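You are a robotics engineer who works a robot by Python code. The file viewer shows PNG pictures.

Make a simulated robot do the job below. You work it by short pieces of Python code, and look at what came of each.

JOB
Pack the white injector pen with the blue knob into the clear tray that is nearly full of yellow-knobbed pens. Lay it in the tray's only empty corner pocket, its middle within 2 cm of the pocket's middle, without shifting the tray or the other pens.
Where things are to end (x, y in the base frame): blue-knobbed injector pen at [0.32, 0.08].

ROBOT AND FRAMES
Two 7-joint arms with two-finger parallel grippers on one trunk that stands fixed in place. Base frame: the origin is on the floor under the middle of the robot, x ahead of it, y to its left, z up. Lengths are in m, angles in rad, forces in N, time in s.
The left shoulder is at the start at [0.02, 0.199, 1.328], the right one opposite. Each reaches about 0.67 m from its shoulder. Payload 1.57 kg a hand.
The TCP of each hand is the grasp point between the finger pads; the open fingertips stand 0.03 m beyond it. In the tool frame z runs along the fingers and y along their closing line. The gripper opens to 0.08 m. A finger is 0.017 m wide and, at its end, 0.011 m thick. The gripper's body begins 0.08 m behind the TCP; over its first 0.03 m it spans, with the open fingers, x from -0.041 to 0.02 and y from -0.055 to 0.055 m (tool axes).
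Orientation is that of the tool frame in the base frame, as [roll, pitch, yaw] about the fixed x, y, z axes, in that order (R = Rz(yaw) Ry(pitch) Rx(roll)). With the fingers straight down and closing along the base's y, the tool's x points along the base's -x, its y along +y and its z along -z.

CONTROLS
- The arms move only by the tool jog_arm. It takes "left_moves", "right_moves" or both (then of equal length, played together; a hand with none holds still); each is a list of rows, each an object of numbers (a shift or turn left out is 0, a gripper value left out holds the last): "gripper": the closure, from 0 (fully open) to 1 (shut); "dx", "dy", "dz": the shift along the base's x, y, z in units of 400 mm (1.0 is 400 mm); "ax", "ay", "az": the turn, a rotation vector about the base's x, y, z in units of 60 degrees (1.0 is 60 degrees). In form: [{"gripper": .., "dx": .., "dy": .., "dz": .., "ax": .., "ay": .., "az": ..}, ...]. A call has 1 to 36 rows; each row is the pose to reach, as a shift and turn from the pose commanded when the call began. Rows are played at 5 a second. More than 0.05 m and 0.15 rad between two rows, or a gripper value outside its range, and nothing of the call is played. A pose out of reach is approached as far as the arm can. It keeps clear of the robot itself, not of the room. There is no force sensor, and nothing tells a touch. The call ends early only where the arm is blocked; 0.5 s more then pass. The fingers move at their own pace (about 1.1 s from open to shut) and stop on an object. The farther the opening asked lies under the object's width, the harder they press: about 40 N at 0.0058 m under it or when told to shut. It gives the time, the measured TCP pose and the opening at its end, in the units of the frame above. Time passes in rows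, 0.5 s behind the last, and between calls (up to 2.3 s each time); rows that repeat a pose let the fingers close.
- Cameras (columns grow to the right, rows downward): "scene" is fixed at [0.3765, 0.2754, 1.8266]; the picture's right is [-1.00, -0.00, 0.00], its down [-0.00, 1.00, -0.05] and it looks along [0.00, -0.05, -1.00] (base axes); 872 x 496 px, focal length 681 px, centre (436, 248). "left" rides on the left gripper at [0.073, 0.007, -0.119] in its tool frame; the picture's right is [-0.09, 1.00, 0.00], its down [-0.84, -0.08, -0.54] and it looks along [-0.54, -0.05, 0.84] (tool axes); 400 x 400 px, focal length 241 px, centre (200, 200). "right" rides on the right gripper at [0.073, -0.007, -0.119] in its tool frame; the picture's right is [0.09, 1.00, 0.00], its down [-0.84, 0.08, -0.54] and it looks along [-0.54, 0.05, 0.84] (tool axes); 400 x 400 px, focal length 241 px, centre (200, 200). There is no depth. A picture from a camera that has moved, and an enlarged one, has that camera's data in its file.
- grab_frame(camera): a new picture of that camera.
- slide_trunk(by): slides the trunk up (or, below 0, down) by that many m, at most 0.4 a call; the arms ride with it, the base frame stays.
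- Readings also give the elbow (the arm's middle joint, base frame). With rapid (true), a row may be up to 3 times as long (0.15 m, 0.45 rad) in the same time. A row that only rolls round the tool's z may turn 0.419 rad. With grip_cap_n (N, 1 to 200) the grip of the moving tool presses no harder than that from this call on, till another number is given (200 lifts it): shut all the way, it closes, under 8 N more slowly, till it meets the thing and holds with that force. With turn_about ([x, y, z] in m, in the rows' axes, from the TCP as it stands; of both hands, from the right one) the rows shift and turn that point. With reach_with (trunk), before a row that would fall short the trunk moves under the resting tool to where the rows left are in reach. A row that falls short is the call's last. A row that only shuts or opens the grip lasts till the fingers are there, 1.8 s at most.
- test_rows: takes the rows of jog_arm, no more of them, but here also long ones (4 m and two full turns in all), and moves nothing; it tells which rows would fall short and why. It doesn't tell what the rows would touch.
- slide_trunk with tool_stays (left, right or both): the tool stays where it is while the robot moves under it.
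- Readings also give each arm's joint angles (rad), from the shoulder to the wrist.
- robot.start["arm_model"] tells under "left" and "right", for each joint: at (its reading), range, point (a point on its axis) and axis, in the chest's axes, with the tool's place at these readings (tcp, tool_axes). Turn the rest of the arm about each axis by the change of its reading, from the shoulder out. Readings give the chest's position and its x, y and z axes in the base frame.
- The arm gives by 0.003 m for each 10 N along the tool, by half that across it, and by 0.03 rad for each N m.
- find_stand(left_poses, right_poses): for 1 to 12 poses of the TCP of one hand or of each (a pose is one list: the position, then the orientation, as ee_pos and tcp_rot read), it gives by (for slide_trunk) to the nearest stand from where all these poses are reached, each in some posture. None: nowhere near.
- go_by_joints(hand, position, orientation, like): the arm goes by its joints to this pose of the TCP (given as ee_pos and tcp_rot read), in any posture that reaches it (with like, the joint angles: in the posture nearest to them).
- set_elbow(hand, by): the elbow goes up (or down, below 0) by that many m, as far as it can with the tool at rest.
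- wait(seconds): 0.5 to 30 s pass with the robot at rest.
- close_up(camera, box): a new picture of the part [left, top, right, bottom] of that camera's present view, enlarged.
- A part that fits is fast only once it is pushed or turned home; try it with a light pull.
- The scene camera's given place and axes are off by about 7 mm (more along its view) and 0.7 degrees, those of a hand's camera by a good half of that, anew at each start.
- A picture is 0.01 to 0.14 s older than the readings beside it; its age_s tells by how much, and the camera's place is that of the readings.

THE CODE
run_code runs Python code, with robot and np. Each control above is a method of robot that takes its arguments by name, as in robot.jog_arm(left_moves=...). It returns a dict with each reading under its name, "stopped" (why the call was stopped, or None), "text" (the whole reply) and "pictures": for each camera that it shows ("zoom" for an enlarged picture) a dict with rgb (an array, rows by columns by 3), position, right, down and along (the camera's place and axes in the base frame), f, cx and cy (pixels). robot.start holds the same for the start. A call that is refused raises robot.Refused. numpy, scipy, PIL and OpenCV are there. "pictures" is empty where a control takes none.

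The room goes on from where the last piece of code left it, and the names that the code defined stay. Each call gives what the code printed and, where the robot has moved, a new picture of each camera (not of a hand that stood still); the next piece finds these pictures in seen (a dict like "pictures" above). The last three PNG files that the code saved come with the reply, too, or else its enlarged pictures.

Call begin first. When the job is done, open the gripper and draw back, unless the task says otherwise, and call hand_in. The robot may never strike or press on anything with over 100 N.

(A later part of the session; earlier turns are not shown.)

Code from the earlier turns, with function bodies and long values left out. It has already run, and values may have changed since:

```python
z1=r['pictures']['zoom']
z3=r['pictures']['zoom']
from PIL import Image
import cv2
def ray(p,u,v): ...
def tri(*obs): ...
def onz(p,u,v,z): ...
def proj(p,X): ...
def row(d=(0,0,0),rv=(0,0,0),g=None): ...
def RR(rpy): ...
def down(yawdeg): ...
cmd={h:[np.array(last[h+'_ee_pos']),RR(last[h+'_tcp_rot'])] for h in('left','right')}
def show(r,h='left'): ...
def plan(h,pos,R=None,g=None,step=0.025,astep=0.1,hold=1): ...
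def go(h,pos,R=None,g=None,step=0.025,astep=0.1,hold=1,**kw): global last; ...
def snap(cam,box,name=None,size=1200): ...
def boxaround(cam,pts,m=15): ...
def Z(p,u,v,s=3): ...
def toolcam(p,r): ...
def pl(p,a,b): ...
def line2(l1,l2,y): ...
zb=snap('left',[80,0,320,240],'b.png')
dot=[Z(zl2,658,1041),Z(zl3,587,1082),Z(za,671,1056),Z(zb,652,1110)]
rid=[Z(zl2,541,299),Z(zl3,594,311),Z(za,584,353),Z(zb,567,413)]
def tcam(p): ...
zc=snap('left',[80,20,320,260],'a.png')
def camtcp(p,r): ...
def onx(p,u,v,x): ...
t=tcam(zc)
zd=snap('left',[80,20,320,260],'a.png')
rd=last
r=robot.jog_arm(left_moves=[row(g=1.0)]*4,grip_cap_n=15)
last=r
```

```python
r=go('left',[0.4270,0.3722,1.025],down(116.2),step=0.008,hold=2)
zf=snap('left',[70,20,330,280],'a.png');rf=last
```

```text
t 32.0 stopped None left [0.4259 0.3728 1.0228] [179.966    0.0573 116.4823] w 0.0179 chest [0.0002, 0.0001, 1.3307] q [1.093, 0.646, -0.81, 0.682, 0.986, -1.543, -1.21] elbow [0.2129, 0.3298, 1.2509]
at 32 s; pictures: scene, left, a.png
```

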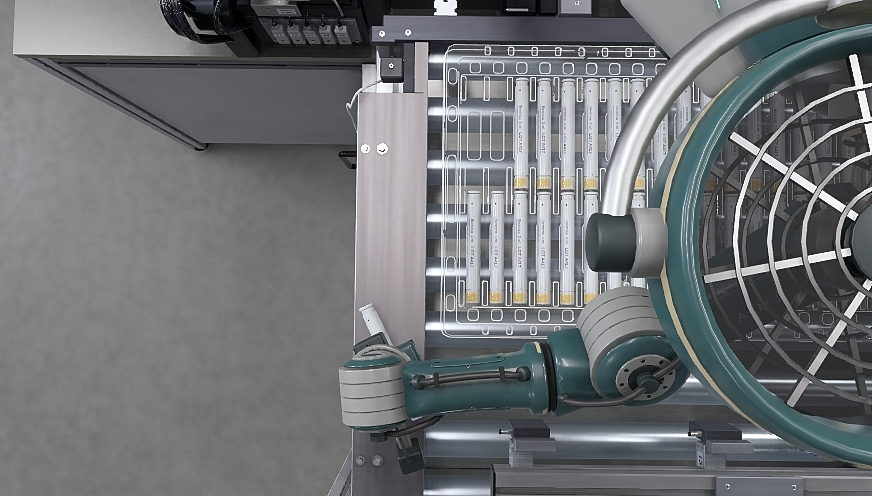

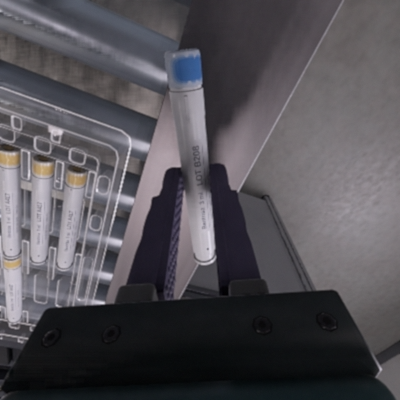

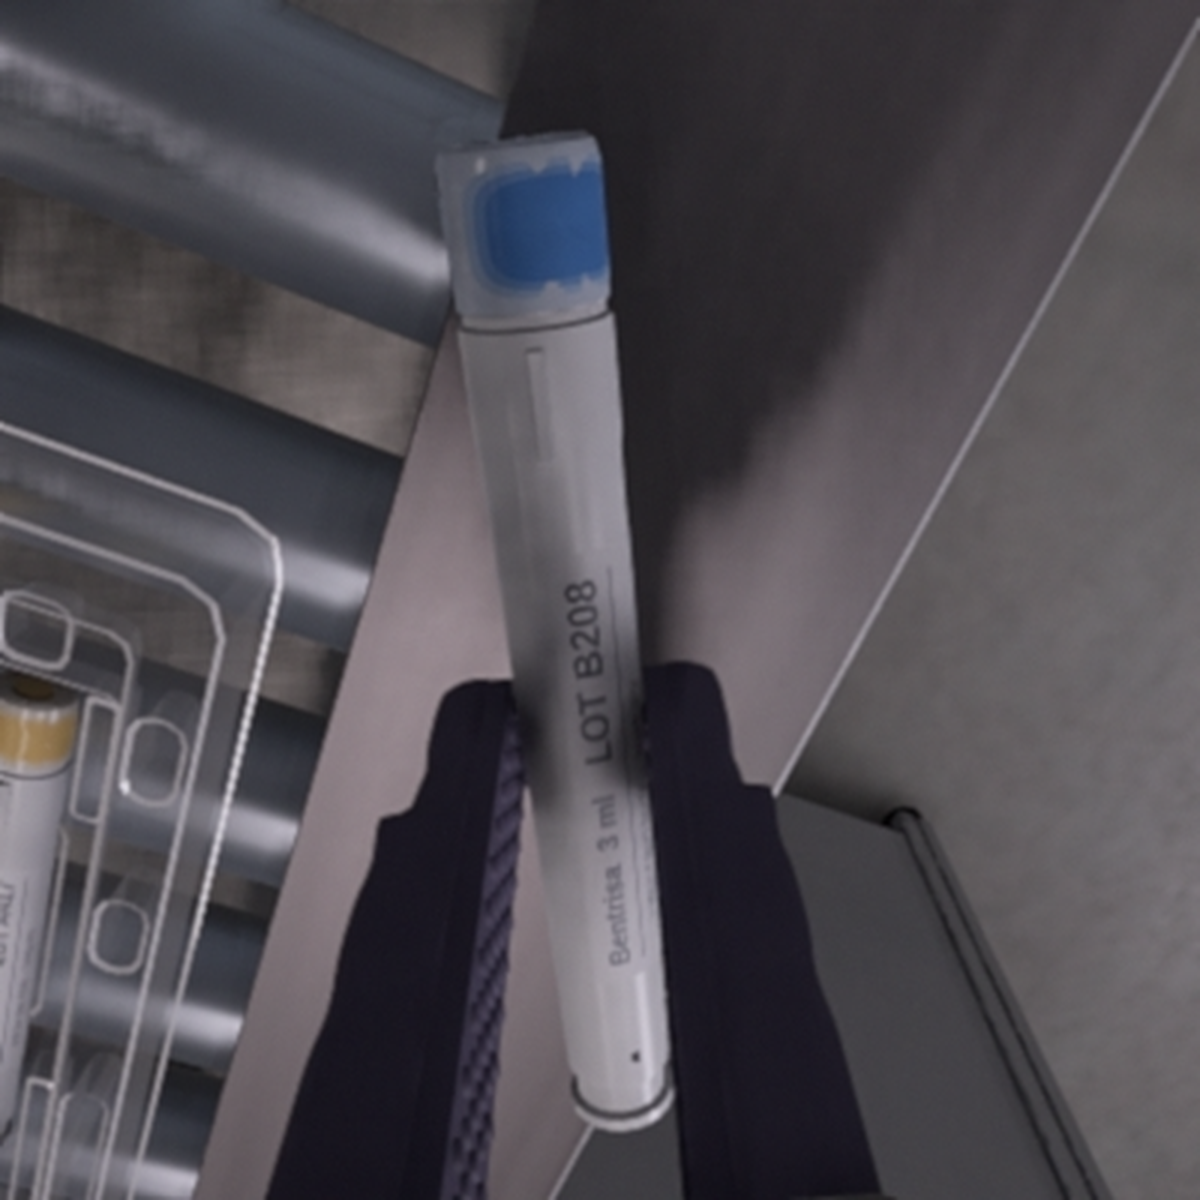

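```python
t=tcam(zf)
print('dot',onz(t,636/3,1056/3,0.0165),'ridge',onz(t,534/3,350/3,0.0155))
for a,b in [((459,332),(614,313)),((502,600),(636,585)),((555,960),(661,950)),((437,155),(597,136)),((573,1100),(674,1090))]:
    A=onz(t,a[0]/3,a[1]/3,0.025);B=onz(t,b[0]/3,b[1]/3,0.025);print((A+B)/2,np.linalg.norm(A-B))
r=go('left',[0.37,0.24,1.03],down(100),step=0.02,hold=0)
r=go('left',[0.323,0.076,1.02],down(89.5),step=0.02,hold=2)
r=go('left',[0.323,0.076,0.99],down(89.5),step=0.008,hold=3)
zg=snap('left',[70,10,330,270],'a.png');rg=last
print(camtcp(zg,rg))
```

```text
dot [-0.0591  0.0009  0.0165] ridge [ 0.0514 -0.0025  0.0155]
[ 0.0529 -0.0025  0.025 ] 0.018621970229485987
[ 0.0191 -0.0022  0.025 ] 0.018291659513200755
[-0.0441 -0.0025  0.025 ] 0.017716312123116845
[ 0.0709 -0.0024  0.025 ] 0.017799685641362535
[-0.0769 -0.0025  0.025 ] 0.018521828268175295
t 34.1 stopped None left [0.367  0.2366 1.0278] [179.9087   0.3438 100.6687] w 0.0179 chest [0.0002, 0.0001, 1.3307] q [0.819, 0.728, -0.819, 1.588, 1.031, -1.744, -0.785] elbow [0.1734, 0.3422, 1.2125]
t 36.3 stopped None left [0.3214 0.0737 1.019 ] [179.8515   0.2865  89.8971] w 0.0179 chest [0.0002, 0.0001, 1.3308] q [0.874, 0.363, -1.089, 1.719, 0.942, -1.805, -0.459] elbow [0.2064, 0.263, 1.1919]
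t 37.8 stopped None left [0.3216 0.0749 0.9872] [179.7942  -0.1719  89.7825] w 0.0179 chest [0.0002, 0.0001, 1.3308] q [0.831, 0.354, -1.131, 1.641, 0.885, -1.719, -0.499] elbow [0.1993, 0.2583, 1.1812]
[0.3229 0.0753 0.9877]
at 38 s; pictures: scene, left, a.png
```

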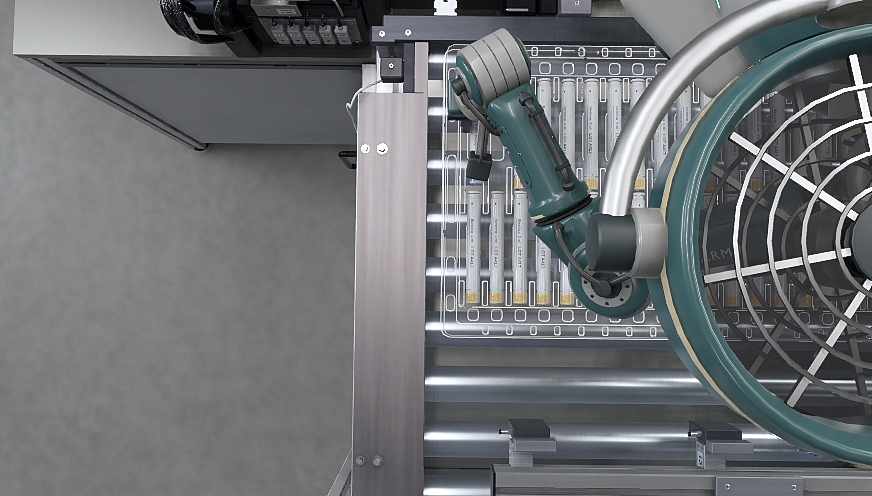

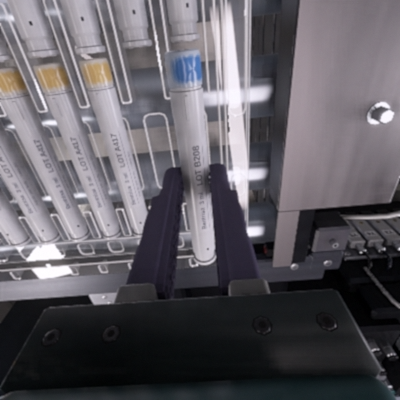

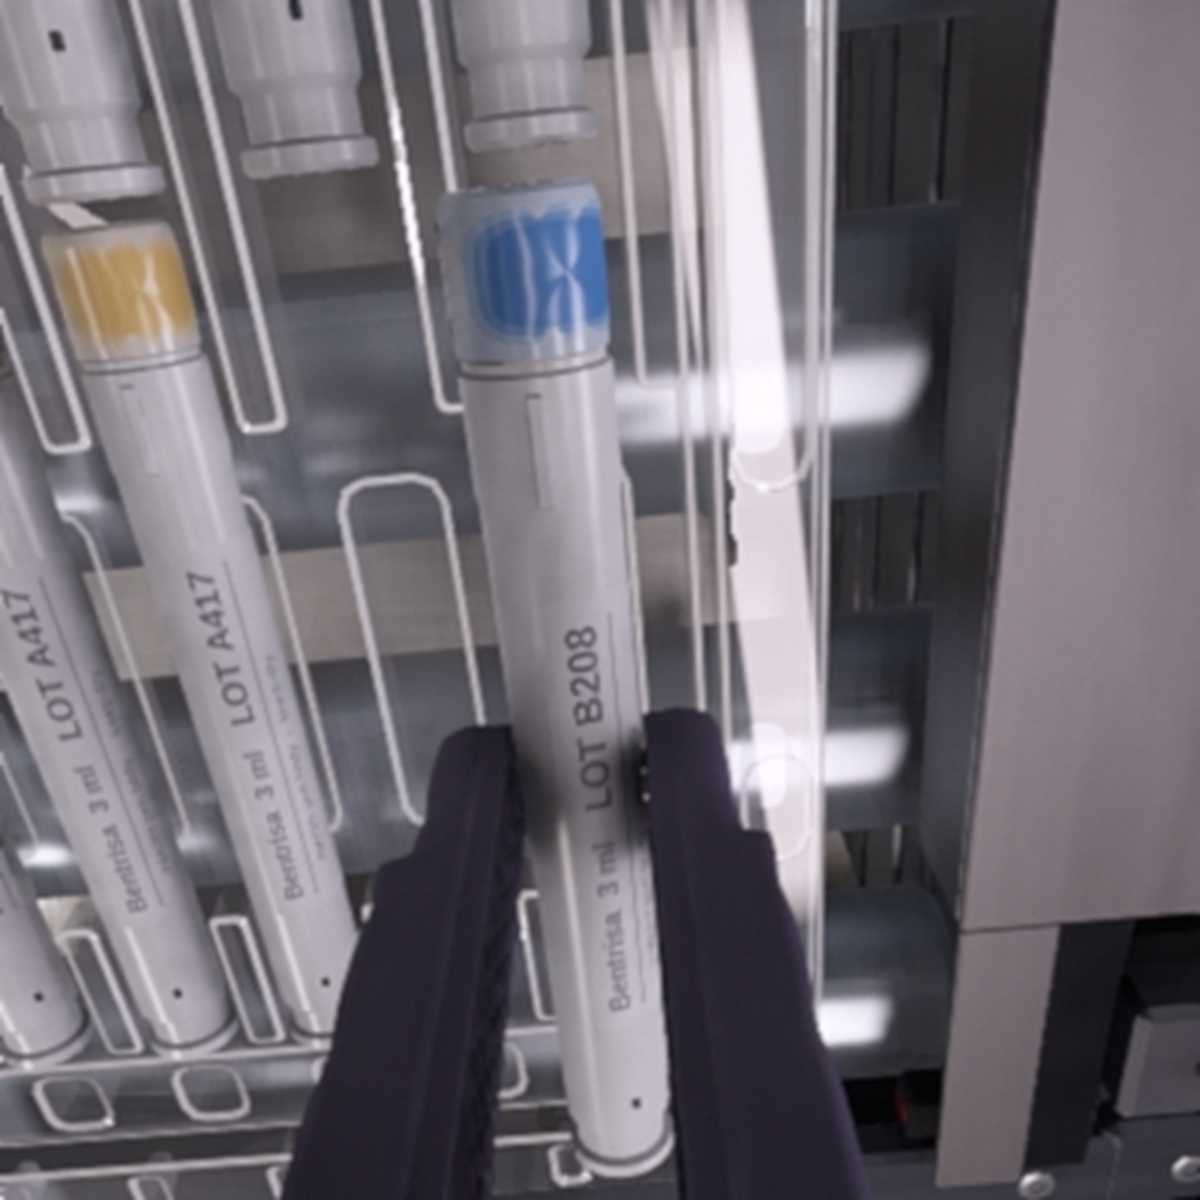

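```python
from scipy.optimize import brentq
def rel(p,r,dotuv,riduv):
    t=tcam(p)
    f=lambda z:np.linalg.norm(onz(t,dotuv[0]/3,dotuv[1]/3,z+0.0003)-onz(t,riduv[0]/3,riduv[1]/3,z-0.0007))-0.1106
    z=brentq(f,0,0.15)
    return z,onz(t,dotuv[0]/3,dotuv[1]/3,z+0.0003),onz(t,riduv[0]/3,riduv[1]/3,z-0.0007)
print(rel(zg,rg,(636,1102),(534,396)))
z,a,b=rel(zg,rg,(325,982),(126,387));print(z,a,b)
t=tcam(zg)
print('c2 axis',onz(t,143/3,362/3,z+0.009),onz(t,108/3,228/3,z+0.009),'c0 row2 end',onz(t,532/3,143/3,z+0.009))
for n,uv in dict(rib1_in=(444,409),rib0_in=(642,386),rib0_out=(686,386),wallA=(702,700),wallB=(728,700),wallA0=(662,0),wallB0=(698,0),rib2=(263,428),rib1top=(378,0),rib1topR=(427,0),rib0top=(615,0),rib1end=(543,1015),endwall=(530,1031)).items():
    print(n,onz(t,uv[0]/3,uv[1]/3,z+0.007),onz(*Z(zg,*uv),0.9245))
print('held pen',RR(rg['left_tcp_rot']).apply([[0.071,-0.0025,0.025],[-0.077,-0.0025,0.025]])+camtcp(zg,rg))
```

```text
(0.01629881326070609, array([-0.0592,  0.0009,  0.0166]), array([ 0.0514, -0.0025,  0.0156]))
0.055112866749637945 [-0.0588 -0.06    0.0554] [ 0.0518 -0.0637  0.0544]
c2 axis [ 0.0537 -0.064   0.0641] [ 0.0712 -0.0635  0.0641] c0 row2 end [ 0.0758 -0.0021  0.0641]
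rib1_in [ 0.0434 -0.0196  0.0621] [0.3034 0.1189 0.9245]
rib0_in [0.0438 0.0107 0.0621] [0.3339 0.1193 0.9245]
rib0_out [0.0432 0.0173 0.0621] [0.3406 0.1186 0.9245]
wallA [-0.0081  0.0175  0.0621] [0.3406 0.067  0.9245]
wallB [-0.0085  0.0221  0.0621] [0.3452 0.0665 0.9245]
wallA0 [0.0894 0.0165 0.0621] [0.34   0.1652 0.9245]
wallB0 [0.089  0.0211 0.0621] [0.3446 0.1647 0.9245]
rib2 [ 0.0432 -0.0478  0.0621] [0.2751 0.1189 0.9245]
rib1top [ 0.0928 -0.0198  0.0621] [0.3034 0.1687 0.9245]
rib1topR [ 0.0922 -0.0136  0.0621] [0.3097 0.1681 0.9245]
rib0top [0.09   0.0105 0.0621] [0.334  0.1657 0.9245]
rib1end [-0.0767 -0.0188  0.0621] [ 0.3037 -0.0018  0.9245]
endwall [-0.0808 -0.0221  0.0621] [ 0.3004 -0.0059  0.9245]
held pen [[ 0.3208  0.1464  0.9629]
 [ 0.3202 -0.0016  0.9624]]
at 38 s; pictures: none, as the robot has not moved
```

```python
r=go('left',[0.3218,0.076,0.966],down(89.6),step=0.005,hold=3)
zh=snap('left',[70,10,330,270],'a.png');rh=last
print(camtcp(zh,rh))
```

```text
t 39.6 stopped None left [0.319  0.0745 0.9648] [179.7942  -0.1719  89.7825] w 0.0179 chest [0.0002, 0.0001, 1.3308] q [0.791, 0.346, -1.159, 1.593, 0.845, -1.651, -0.515] elbow [0.1921, 0.2567, 1.1713]
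[0.3195 0.0734 0.9631]
at 40 s; pictures: scene, left, a.png
```

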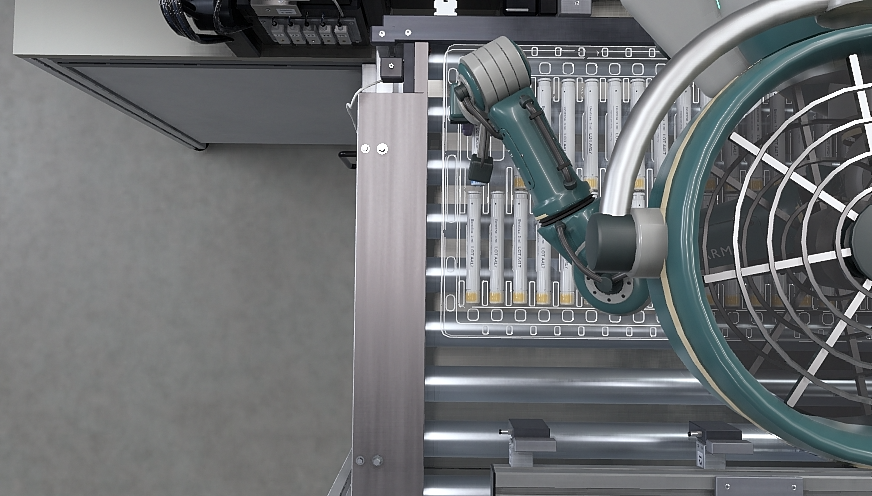

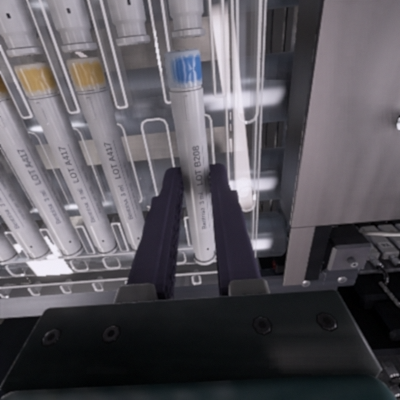

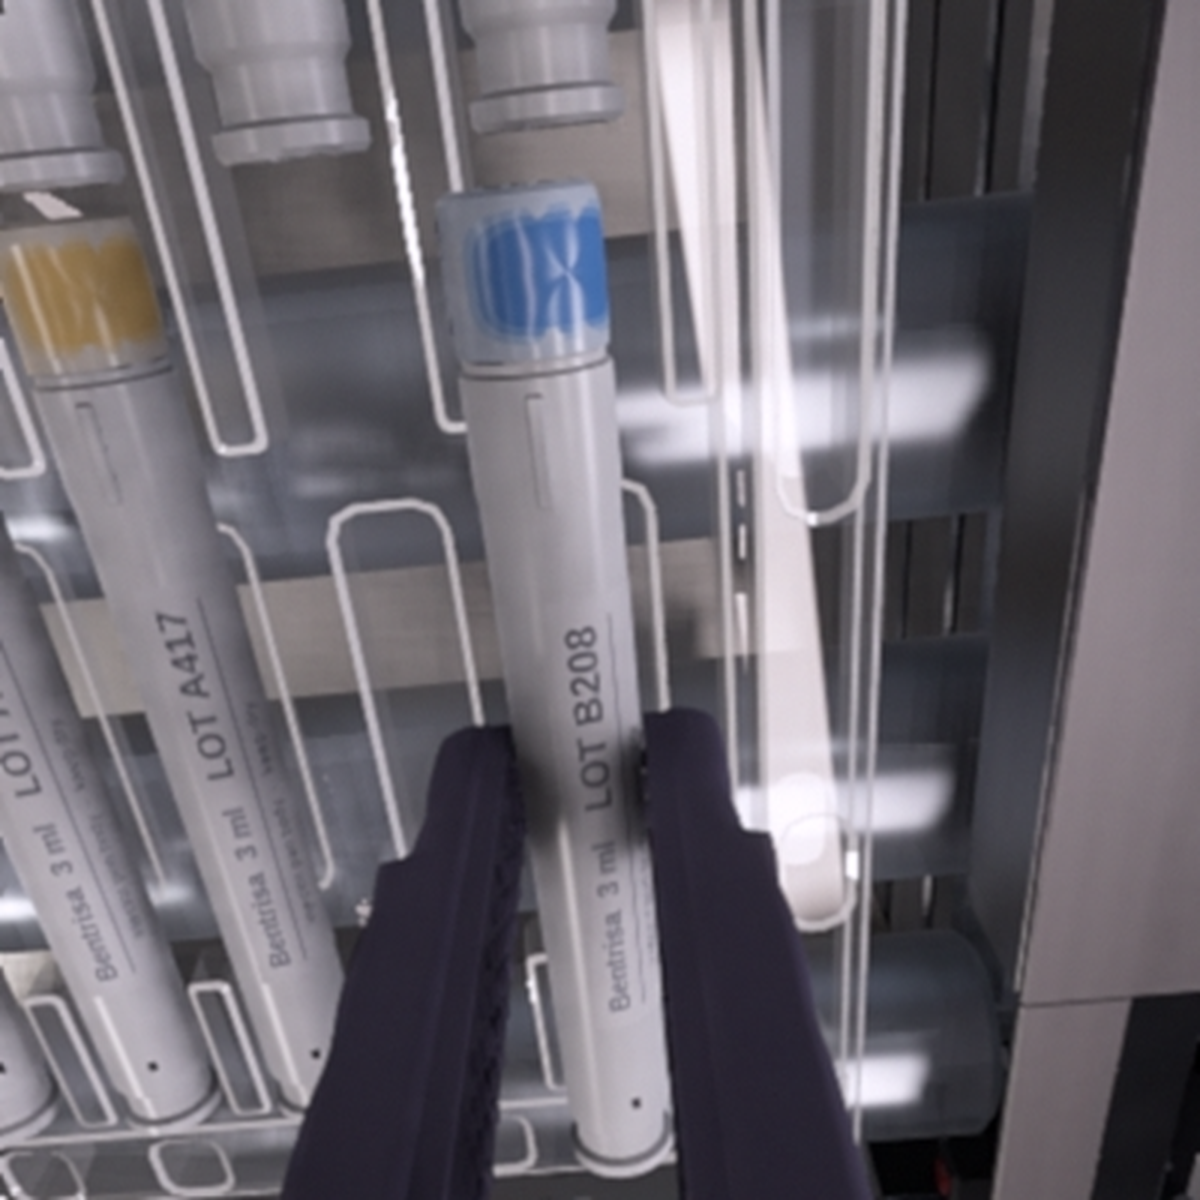

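```python
z,a,b=rel(zh,rh,(315,1053),(85,405));print(z,a,b)
t=tcam(zh)
for n,uv in dict(rib1top=(374,0),rib1topR=(431,0),rib0top=(645,0),rib0_in=(669,395),rib1_L=(441,425),wallA=(730,720),wallA0=(709,0),rib1end=(548,1084),endwall=(530,1104)).items():
    print(n,onz(t,uv[0]/3,uv[1]/3,z+0.007))
print('row2 end',onz(t,548/3,123/3,z+0.009))
for uv in [(690,709),(713,716),(724,750),(729,790)]:
    print(uv,onx(t,uv[0]/3,uv[1]/3,0.005))
```

```text
0.03258741002072911 [-0.0576 -0.0568  0.0329] [ 0.0529 -0.0604  0.0319]
rib1top [ 0.0903 -0.0169  0.0396]
rib1topR [ 0.0898 -0.0105  0.0396]
rib0top [0.0875 0.0134 0.0396]
rib0_in [0.046  0.0137 0.0396]
rib1_L [ 0.0451 -0.017   0.0396]
wallA [-0.0018  0.0204  0.0396]
wallA0 [0.0869 0.0206 0.0396]
rib1end [-0.0753 -0.0167  0.0396]
endwall [-0.0802 -0.0208  0.0396]
row2 end [0.0772 0.0011 0.0416]
(690, 709) [0.005  0.0139 0.03  ]
(713, 716) [0.005  0.0169 0.027 ]
(724, 750) [0.005  0.0175 0.016 ]
(729, 790) [0.005  0.0171 0.0048]
at 40 s; pictures: none, as the robot has not moved
```

```python
r=go('left',[0.3236,0.077,0.962],down(89.6),step=0.002,hold=3)
zi=snap('left',[70,10,330,270],'a.png');ri=last
print(camtcp(zi,ri))
```

```text
t 40.8 stopped None left [0.3213 0.075  0.9614] [179.7942  -0.1719  89.7825] w 0.0179 chest [0.0002, 0.0001, 1.3308] q [0.789, 0.344, -1.161, 1.571, 0.841, -1.637, -0.531] elbow [0.1921, 0.2567, 1.1713]
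[0.3218 0.0751 0.96  ]
at 41 s; pictures: scene, left, a.png
```

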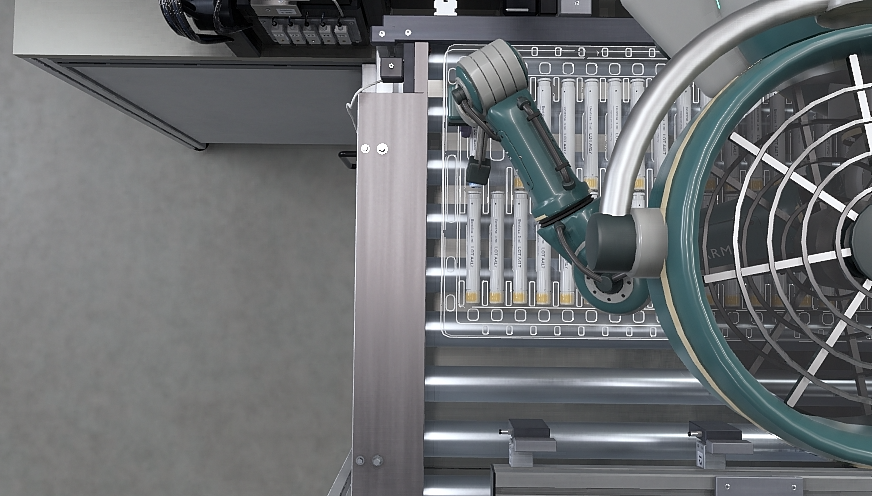

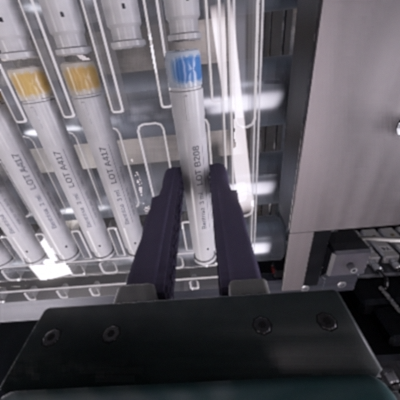

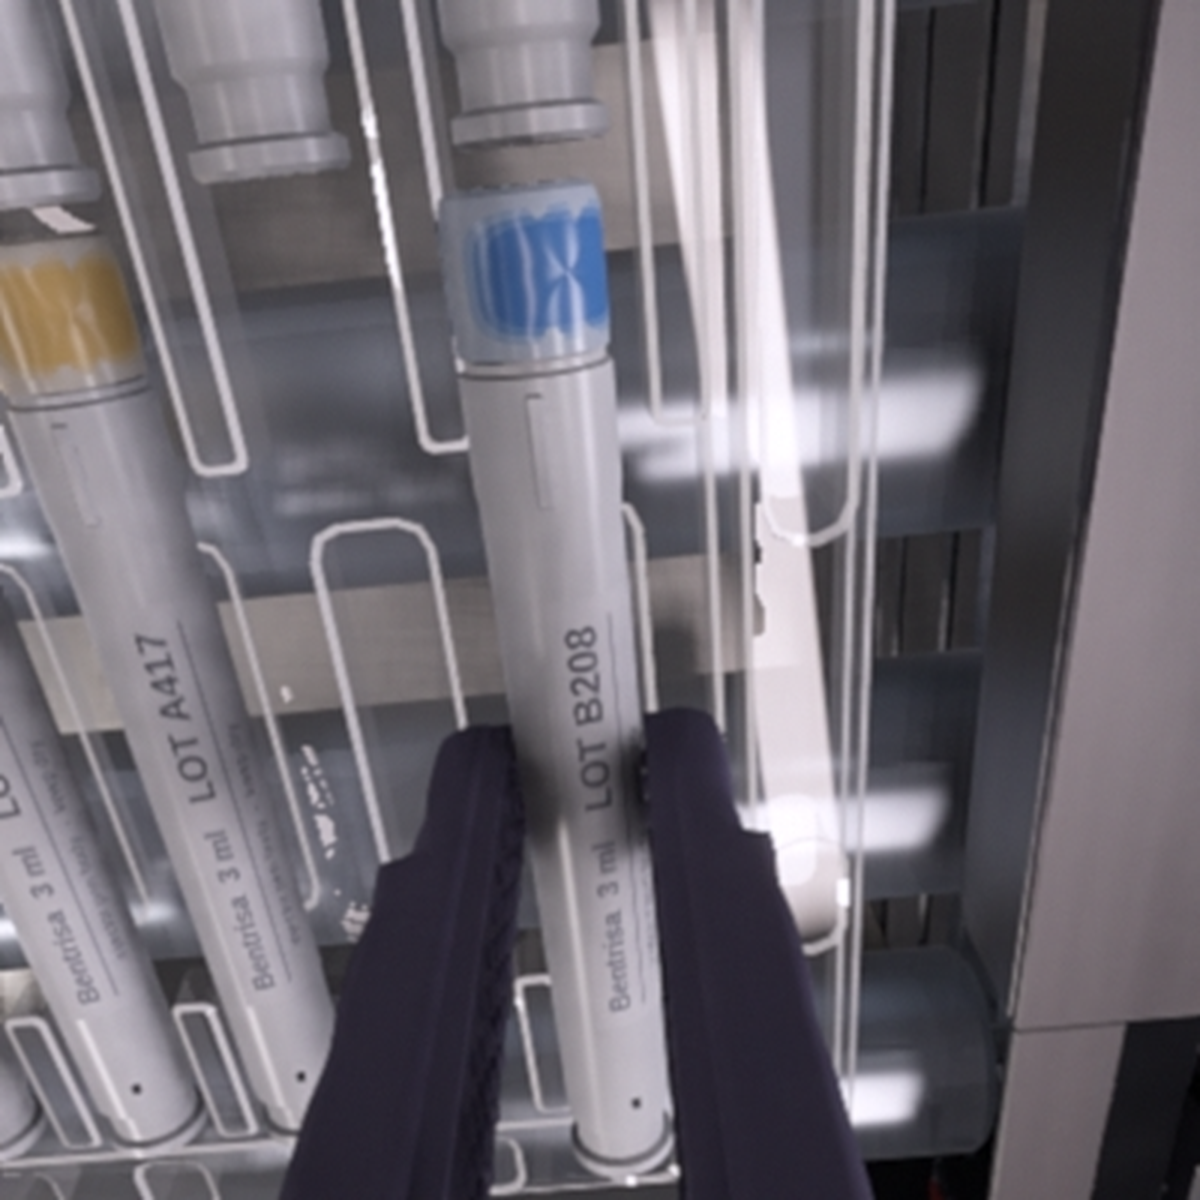

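```python
z,a,b=rel(zi,ri,(301,1076),(59,426));print(z,a,b)
t=tcam(zi)
for n,uv in dict(rib1top=(348,0),rib1topR=(407,0),rib0top=(630,0),rib0_in=(655,410),rib1_L=(424,440),wallA=(718,700),rib1end=(536,1105),endwall=(530,1125)).items():
    print(n,onz(t,uv[0]/3,uv[1]/3,z+0.007))
print('row2 end',onz(t,532/3,141/3,z+0.009))
```

```text
0.028388436862109005 [-0.0591 -0.0588  0.0287] [ 0.0514 -0.0626  0.0277]
rib1top [ 0.0901 -0.0191  0.0354]
rib1topR [ 0.0895 -0.0127  0.0354]
rib0top [0.0873 0.0116 0.0354]
rib0_in [0.0451 0.0116 0.0354]
rib1_L [ 0.0442 -0.0189  0.0354]
wallA [0.0036 0.0184 0.0354]
rib1end [-0.0765 -0.019   0.0354]
endwall [-0.0817 -0.0208  0.0354]
row2 end [ 0.0755 -0.0008  0.0374]
at 41 s; pictures: none, as the robot has not moved
```

```python
r=go('left',[0.3237,0.077,0.956],down(89.6),step=0.002,hold=3)
zj=snap('left',[60,10,330,280],'a.png');rj=last
print(camtcp(zj,rj))
```

```text
t 42.3 stopped None left [0.3211 0.0743 0.9537] [179.7942  -0.1719  89.7825] w 0.0179 chest [0.0002, 0.0001, 1.3308] q [0.782, 0.339, -1.166, 1.55, 0.833, -1.618, -0.538] elbow [0.191, 0.2549, 1.1725]
[0.3215 0.0755 0.9535]
at 42 s; pictures: scene, left, a.png
```

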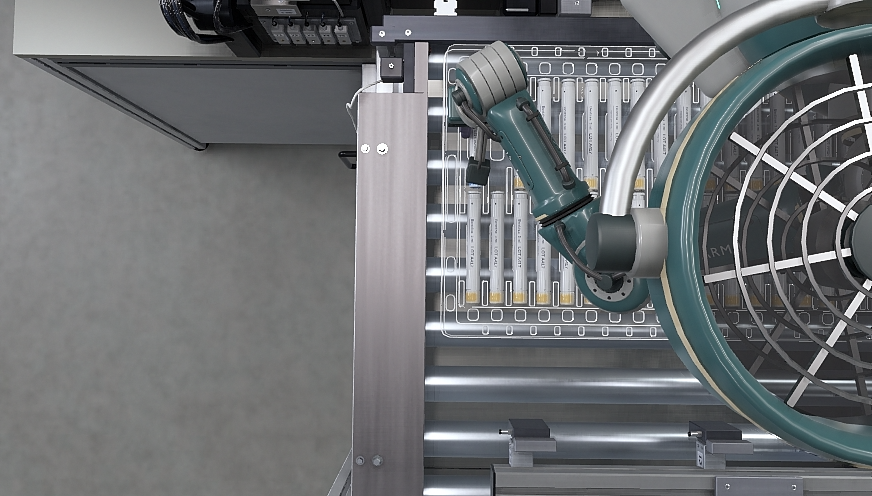

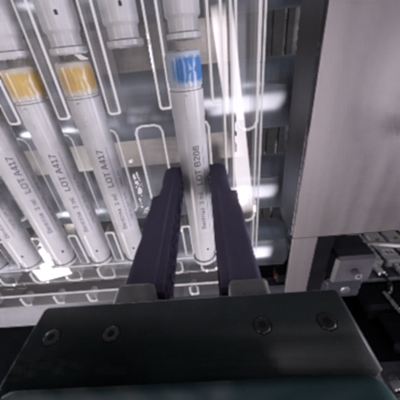

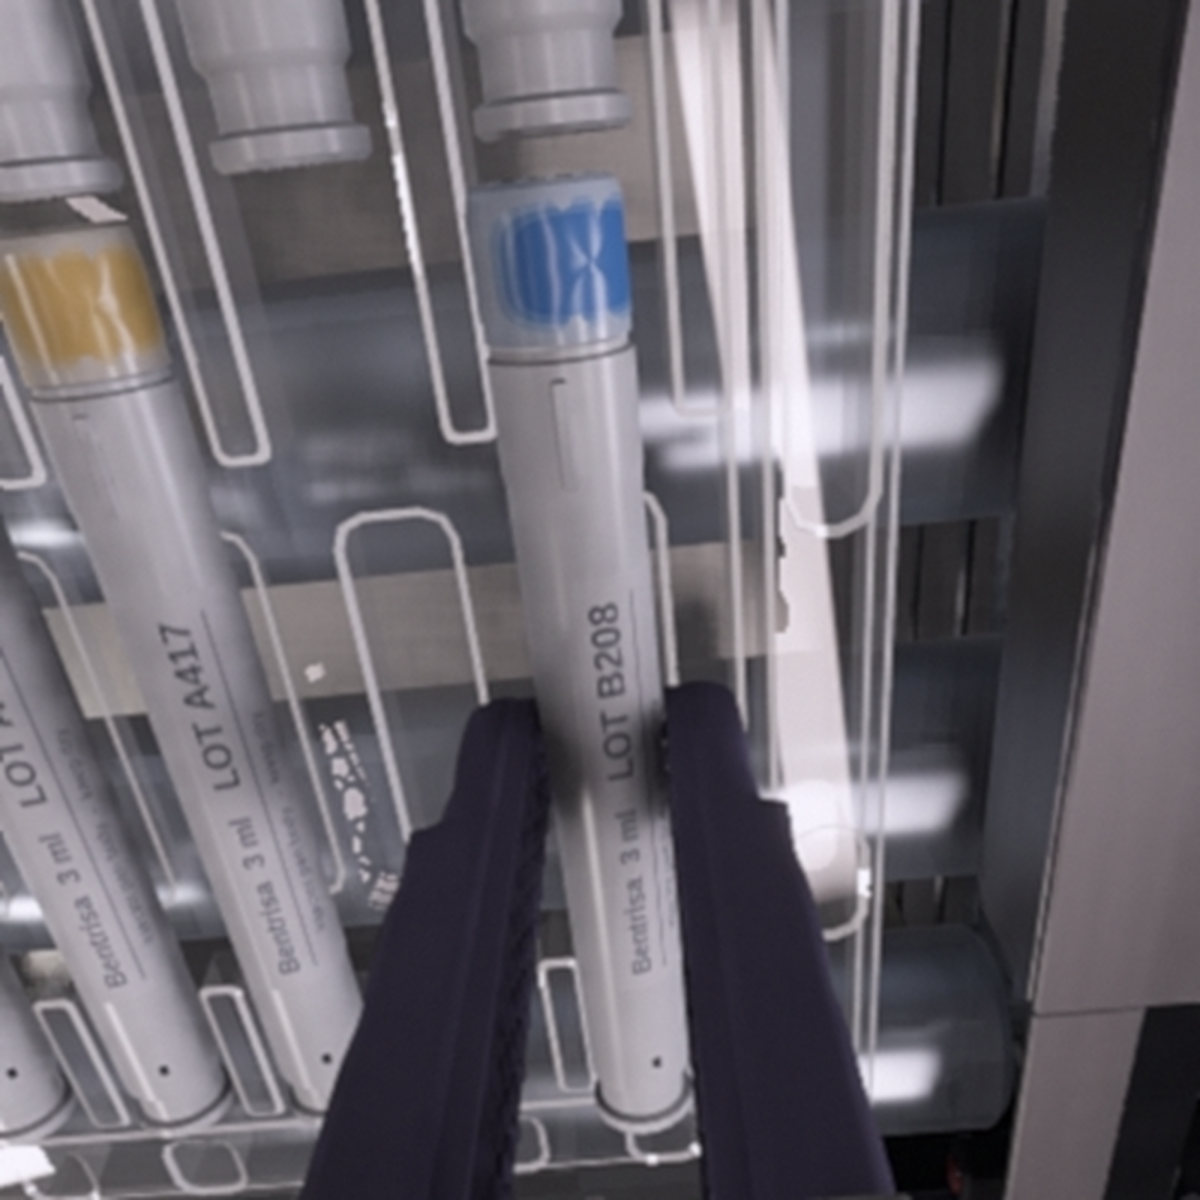

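```python
print(rel(zj,rj,(657,1061),(559,381)))
z,a,b=rel(zj,rj,(326,1058),(80,416));print(z,a,b)
t=tcam(zj)
for n,uv in dict(rib1topR=(431,0),rib0top=(655,0),rib1_R=(490,410),wallA=(740,680),rib1end=(588,1080),endwall=(570,1104)).items():
    print(n,onz(t,uv[0]/3,uv[1]/3,z+0.007))
dz=max(0,z-0.0163-0.002);print('dz',dz)
r=go('left',[0.3235,0.077,0.956-min(dz,0.0045)],down(89.6),step=0.0015,hold=3)
zk=snap('left',[60,10,330,280],'a.png');rk=last
print(camtcp(zk,rk))
```

```text
(0.016335180930337242, array([-0.0591,  0.0009,  0.0166]), array([ 0.0514, -0.0024,  0.0156]))
0.02218534306352845 [-0.0586 -0.0588  0.0225] [ 0.0519 -0.0625  0.0215]
rib1topR [ 0.0889 -0.0125  0.0292]
rib0top [0.0867 0.0118 0.0292]
rib1_R [ 0.0466 -0.0128  0.0292]
wallA [0.0054 0.0185 0.0292]
rib1end [-0.0751 -0.0132  0.0292]
endwall [-0.0812 -0.0174  0.0292]
dz 0.003885343063528451
t 43.6 stopped None left [0.3221 0.0738 0.9502] [179.8515   0.      89.8971] w 0.0179 chest [0.0004, 0.0001, 1.3308] q [0.775, 0.337, -1.169, 1.541, 0.827, -1.606, -0.539] elbow [0.1913, 0.2546, 1.1699]
[0.3229 0.075  0.9515]
at 44 s; pictures: scene, left, a.png
```

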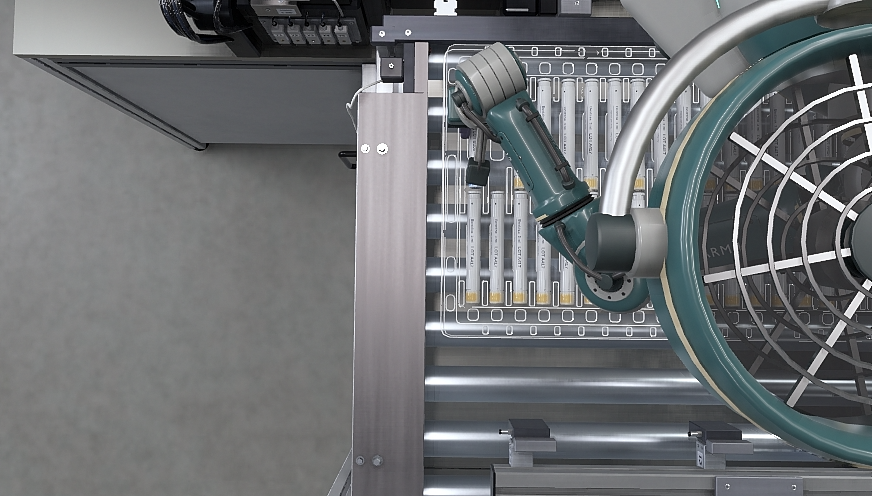

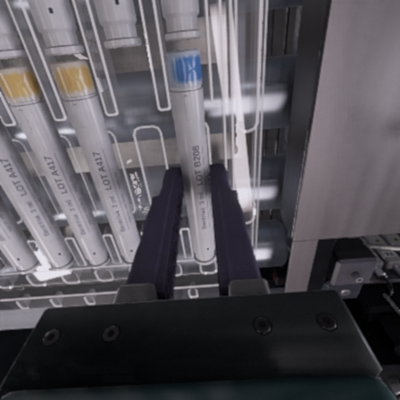

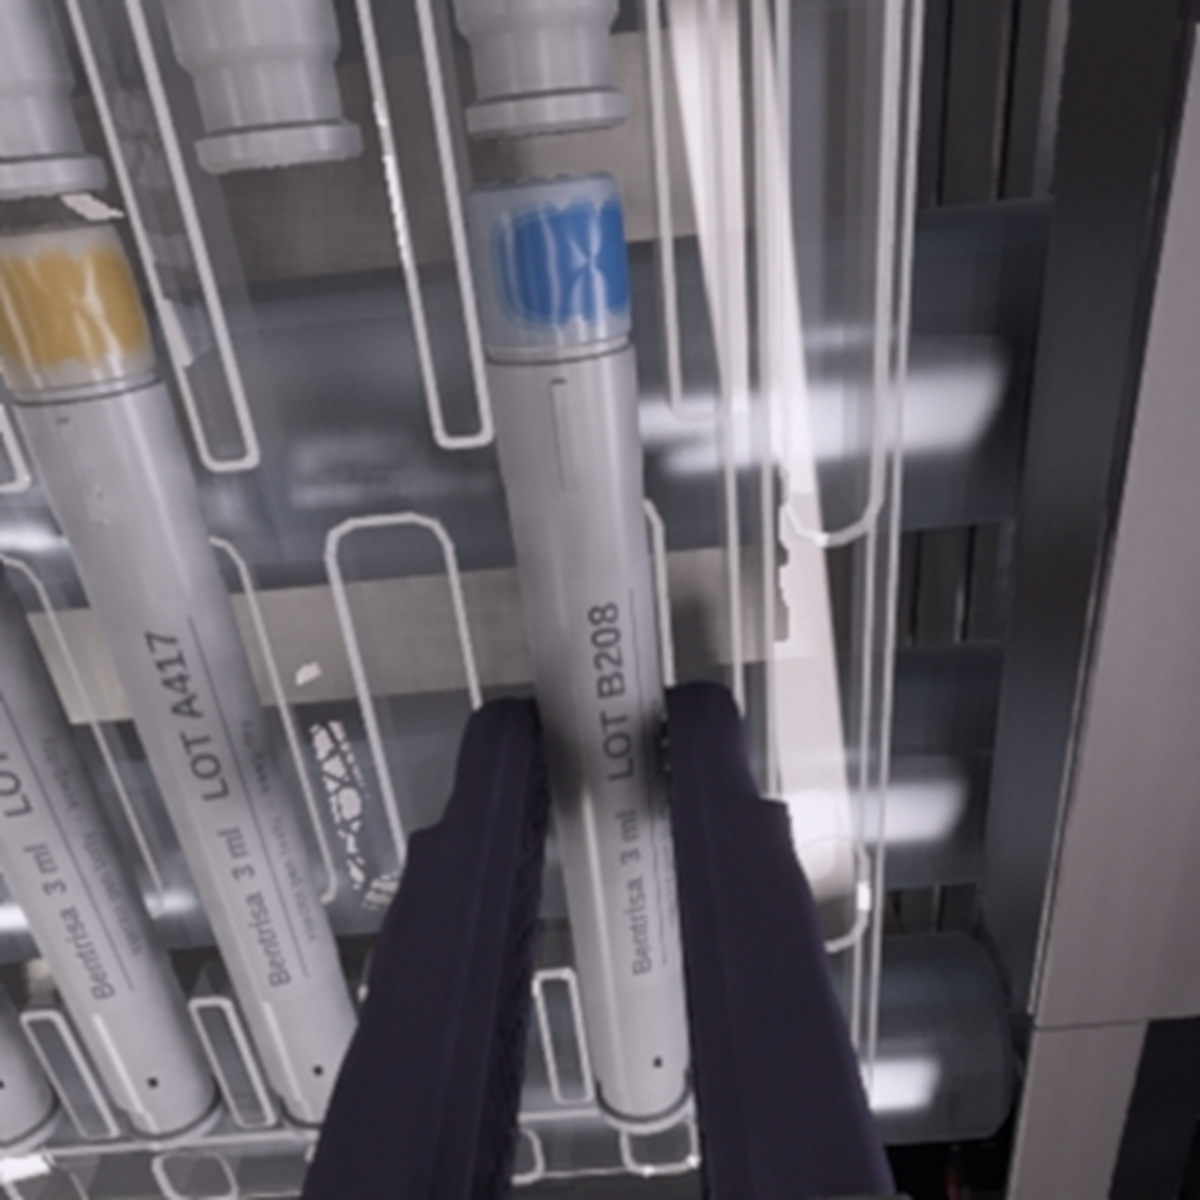

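```python
z,a,b=rel(zk,rk,(318,1070),(63,420));print(z,a,b)
p=cmd['left'][0].copy()
r=go('left',p+[-0.001,0,-0.0005],step=0.002,hold=1)
r=go('left',p+[-0.0016,0,-0.0005],g=1-0.0214/0.08,step=0.002,hold=4)
zm=snap('left',[60,10,330,280],'a.png');rm=last
```

```text
0.019013949347250148 [-0.0584 -0.0594  0.0193] [ 0.0521 -0.0631  0.0183]
t 44.3 stopped None left [0.3217 0.0738 0.9506] [179.565   -0.1146  89.9544] w 0.0179 chest [0.0006, 0.0001, 1.3308] q [0.775, 0.339, -1.169, 1.548, 0.824, -1.607, -0.534] elbow [0.1908, 0.2539, 1.172]
t 45.5 stopped None left [0.3215 0.0748 0.9509] [179.966    0.0573  90.0117] w 0.022 chest [0.0004, 0.0001, 1.3308] q [0.773, 0.339, -1.169, 1.545, 0.827, -1.607, -0.536] elbow [0.1902, 0.2554, 1.1719]
at 46 s; pictures: scene, left, a.png
```

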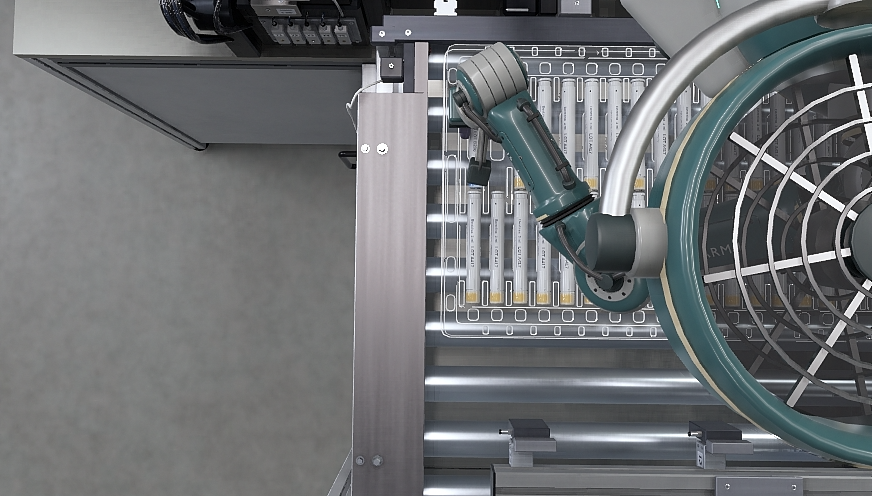

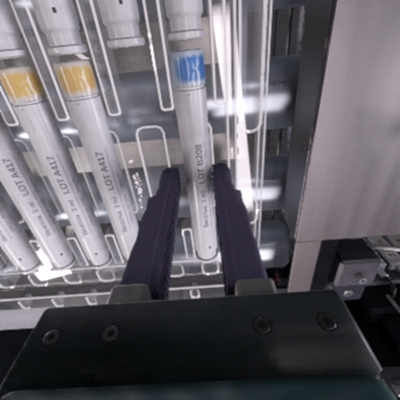

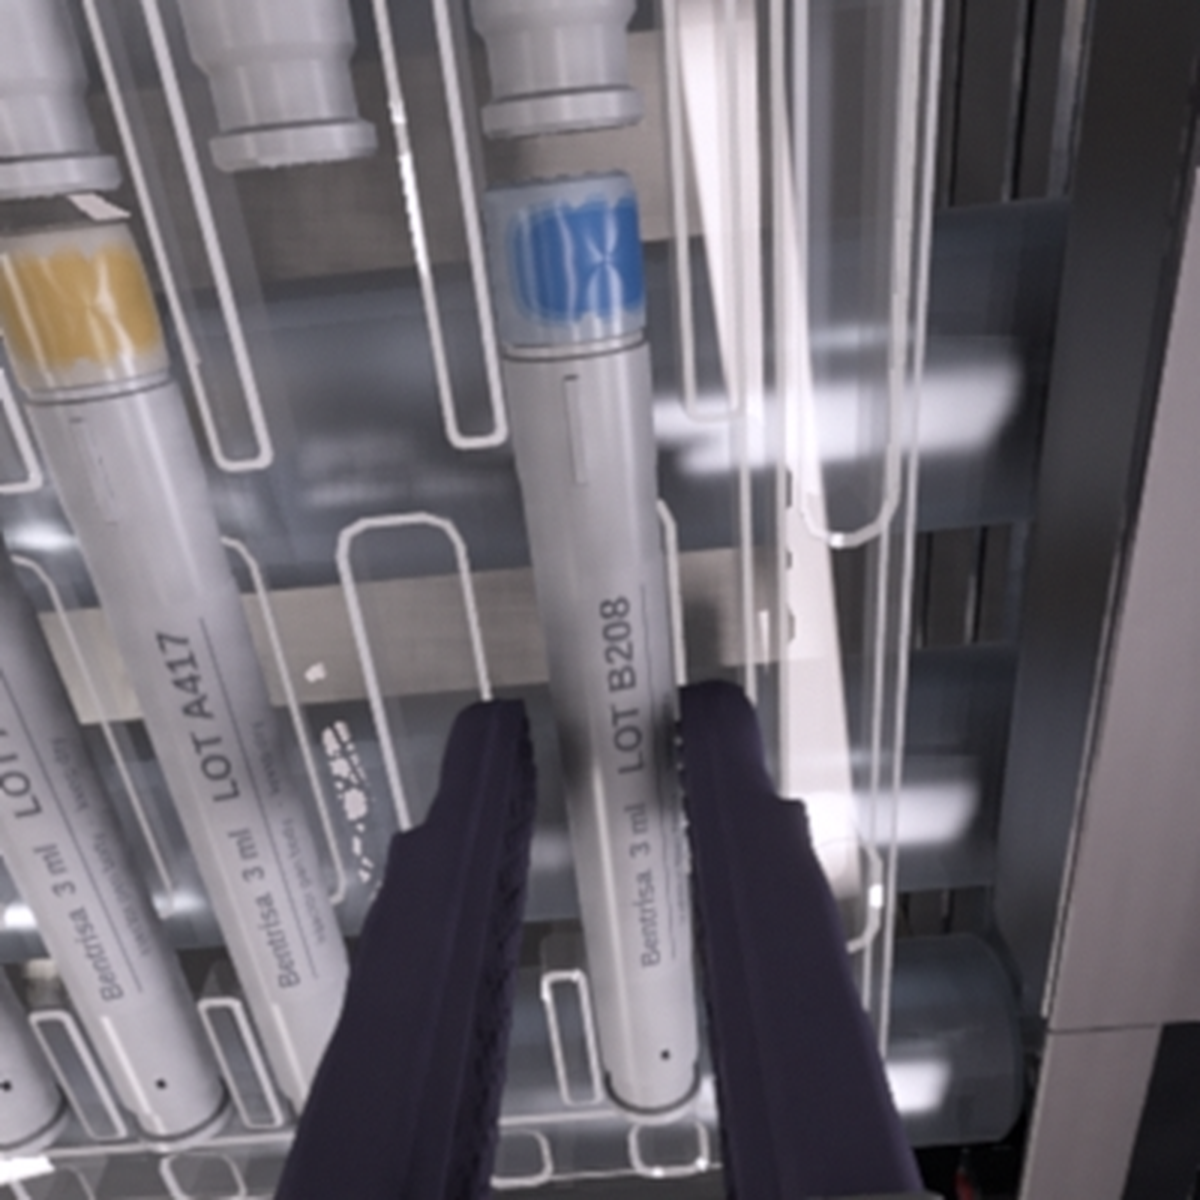

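```python
p=cmd['left'][0].copy()
r=go('left',p+[0,0,0.02],step=0.002,hold=1)
zn=snap('left',[60,10,330,280],'a.png');rn=last
```

```text
t 48.1 stopped None left [0.3199 0.0773 0.9708] [179.966    0.0573  89.8971] w 0.0215 chest [0.0002, 0.0001, 1.3308] q [0.798, 0.354, -1.147, 1.609, 0.857, -1.669, -0.513] elbow [0.1946, 0.2581, 1.1776]
at 48 s; pictures: scene, left, a.png
```

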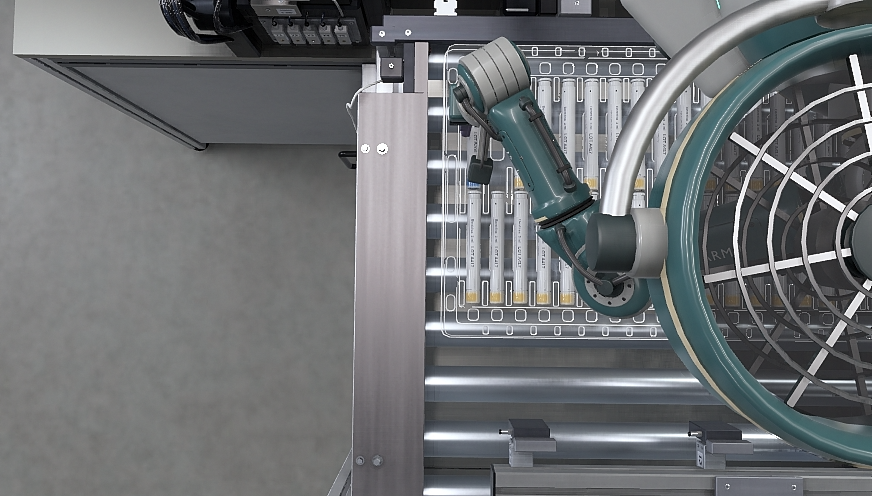

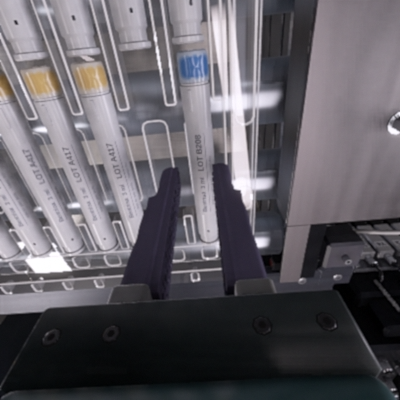

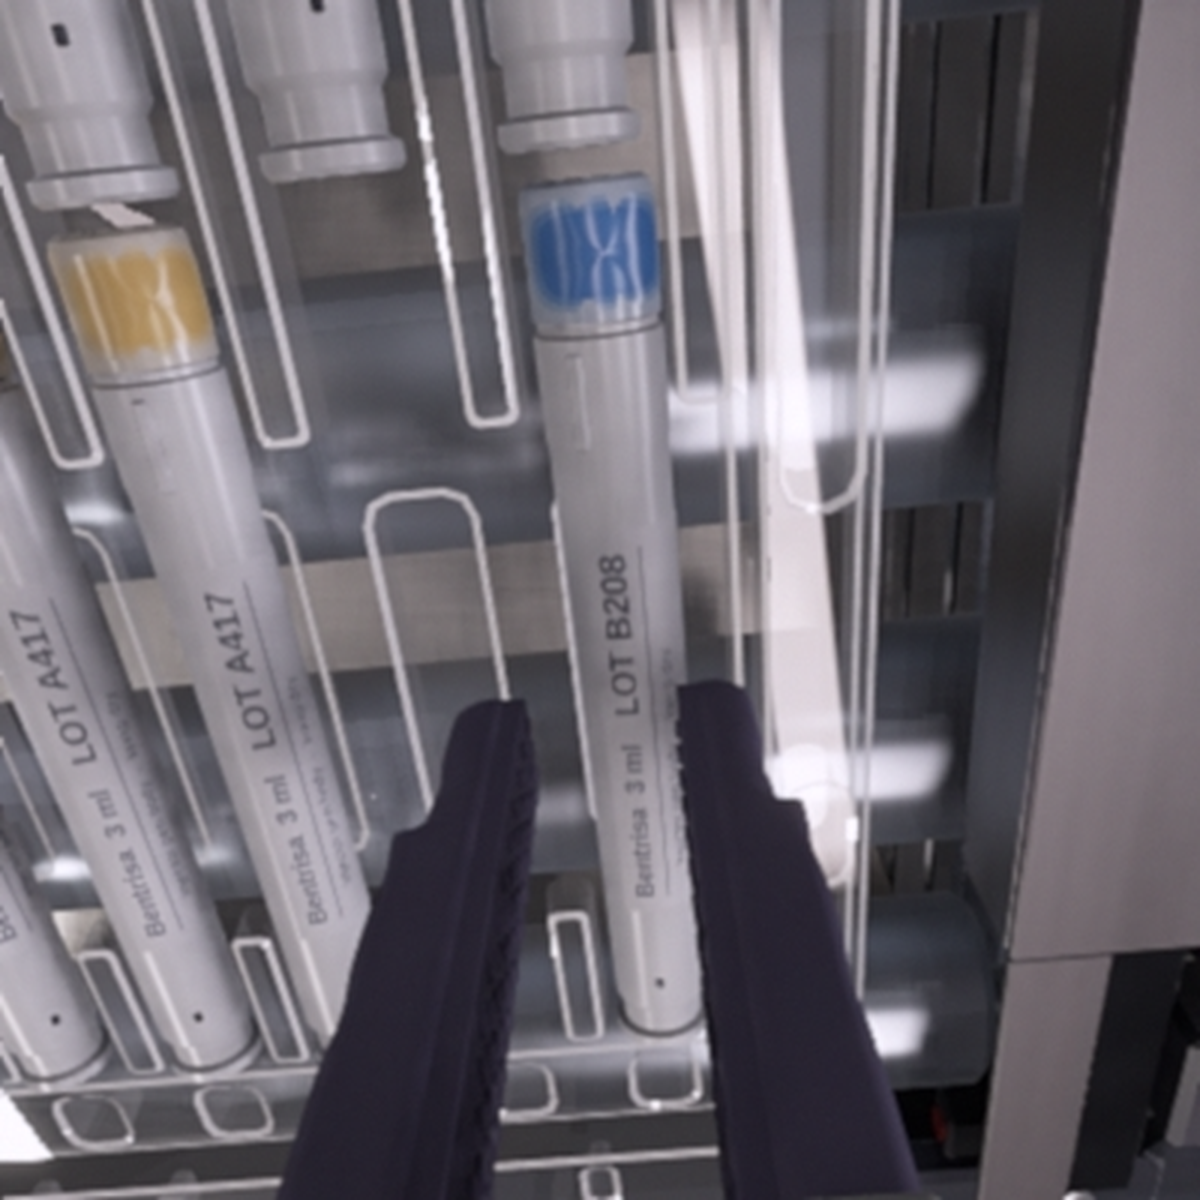

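```python
r=go('left',[0.322,0.08,1.03],down(90),step=0.015,hold=0)
r=go('left',[0.32,0.12,1.03],down(90),g=0,hold=5)
zo=snap('left',[70,40,330,300],'a.png')
r=go('left',[0.32,0.20,1.10],down(90),hold=0)
r=go('left',[0.31,0.38,1.13],down(110),hold=2)
robot.wait(seconds=2)
y1=robot.close_up(camera='scene',box=[420,30,660,200])['pictures']['zoom']
y3=robot.close_up(camera='scene',box=[420,170,660,350])['pictures']['zoom']
Image.fromarray(np.vstack([z1['rgb'],y1['rgb']])).save('b.png')
def shift(a,b,box):
    x0,y0,x1,y1_=box
    A=cv2.cvtColor(a['rgb'],cv2.COLOR_RGB2GRAY)[y0:y1_,x0:x1].astype(np.float32);B=cv2.cvtColor(b['rgb'],cv2.COLOR_RGB2GRAY)[y0:y1_,x0:x1].astype(np.float32)
    return cv2.phaseCorrelate(A,B,cv2.createHanningWindow(A.shape[::-1],cv2.CV_32F))
print('tray corner',shift(z1,y1,(140,30,340,135)),'row1 pens',shift(z1,y1,(360,135,620,480)),'row2 pens',shift(z3,y3,(225,55,470,380)),'far corner',shift(z3,y3,(150,370,400,470)))
```

```text
t 49.4 stopped None left [0.3203 0.0795 1.0294] [179.6223   0.      90.4127] w 0.0215 chest [0.0002, 0.0001, 1.3304] q [0.935, 0.398, -1.134, 1.747, 1.011, -1.796, -0.41] elbow [0.2123, 0.269, 1.2045]
t 50.8 stopped None left [0.3204 0.1211 1.0288] [-179.9087    0.3438   90.5273] w 0.0794 chest [0.0002, 0.0001, 1.3305] q [0.904, 0.546, -1.096, 1.82, 1.045, -1.772, -0.48] elbow [0.1965, 0.3034, 1.2051]
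t 52.2 stopped None left [0.3186 0.1997 1.0982] [179.966    0.4011  90.3554] w 0.0794 chest [-0.0002, 0.0013, 1.3311] q [1.077, 0.867, -1.044, 1.969, 1.332, -1.805, -0.574] elbow [0.1781, 0.3689, 1.2598]
t 54.3 stopped None left [0.306  0.3796 1.1267] [179.966    0.4011 110.3517] w 0.0794 chest [-0.0002, 0.0013, 1.3311] q [1.005, 1.353, -0.883, 1.738, 1.482, -1.716, -0.878] elbow [0.0896, 0.4274, 1.3058]
tray corner ((0.483842333561455, -0.06560050865906675), 0.9917794513702393) row1 pens ((0.5339994489214348, -0.11712297847634545), 0.8016946397789221) row2 pens ((0.490418922835687, -0.13163057370911702), 0.8308138815985786) far corner ((0.5986779682595511, -0.0756580684830439), 1.0519939971160888)
at 56 s; pictures: scene, left, a.png, b.png
```

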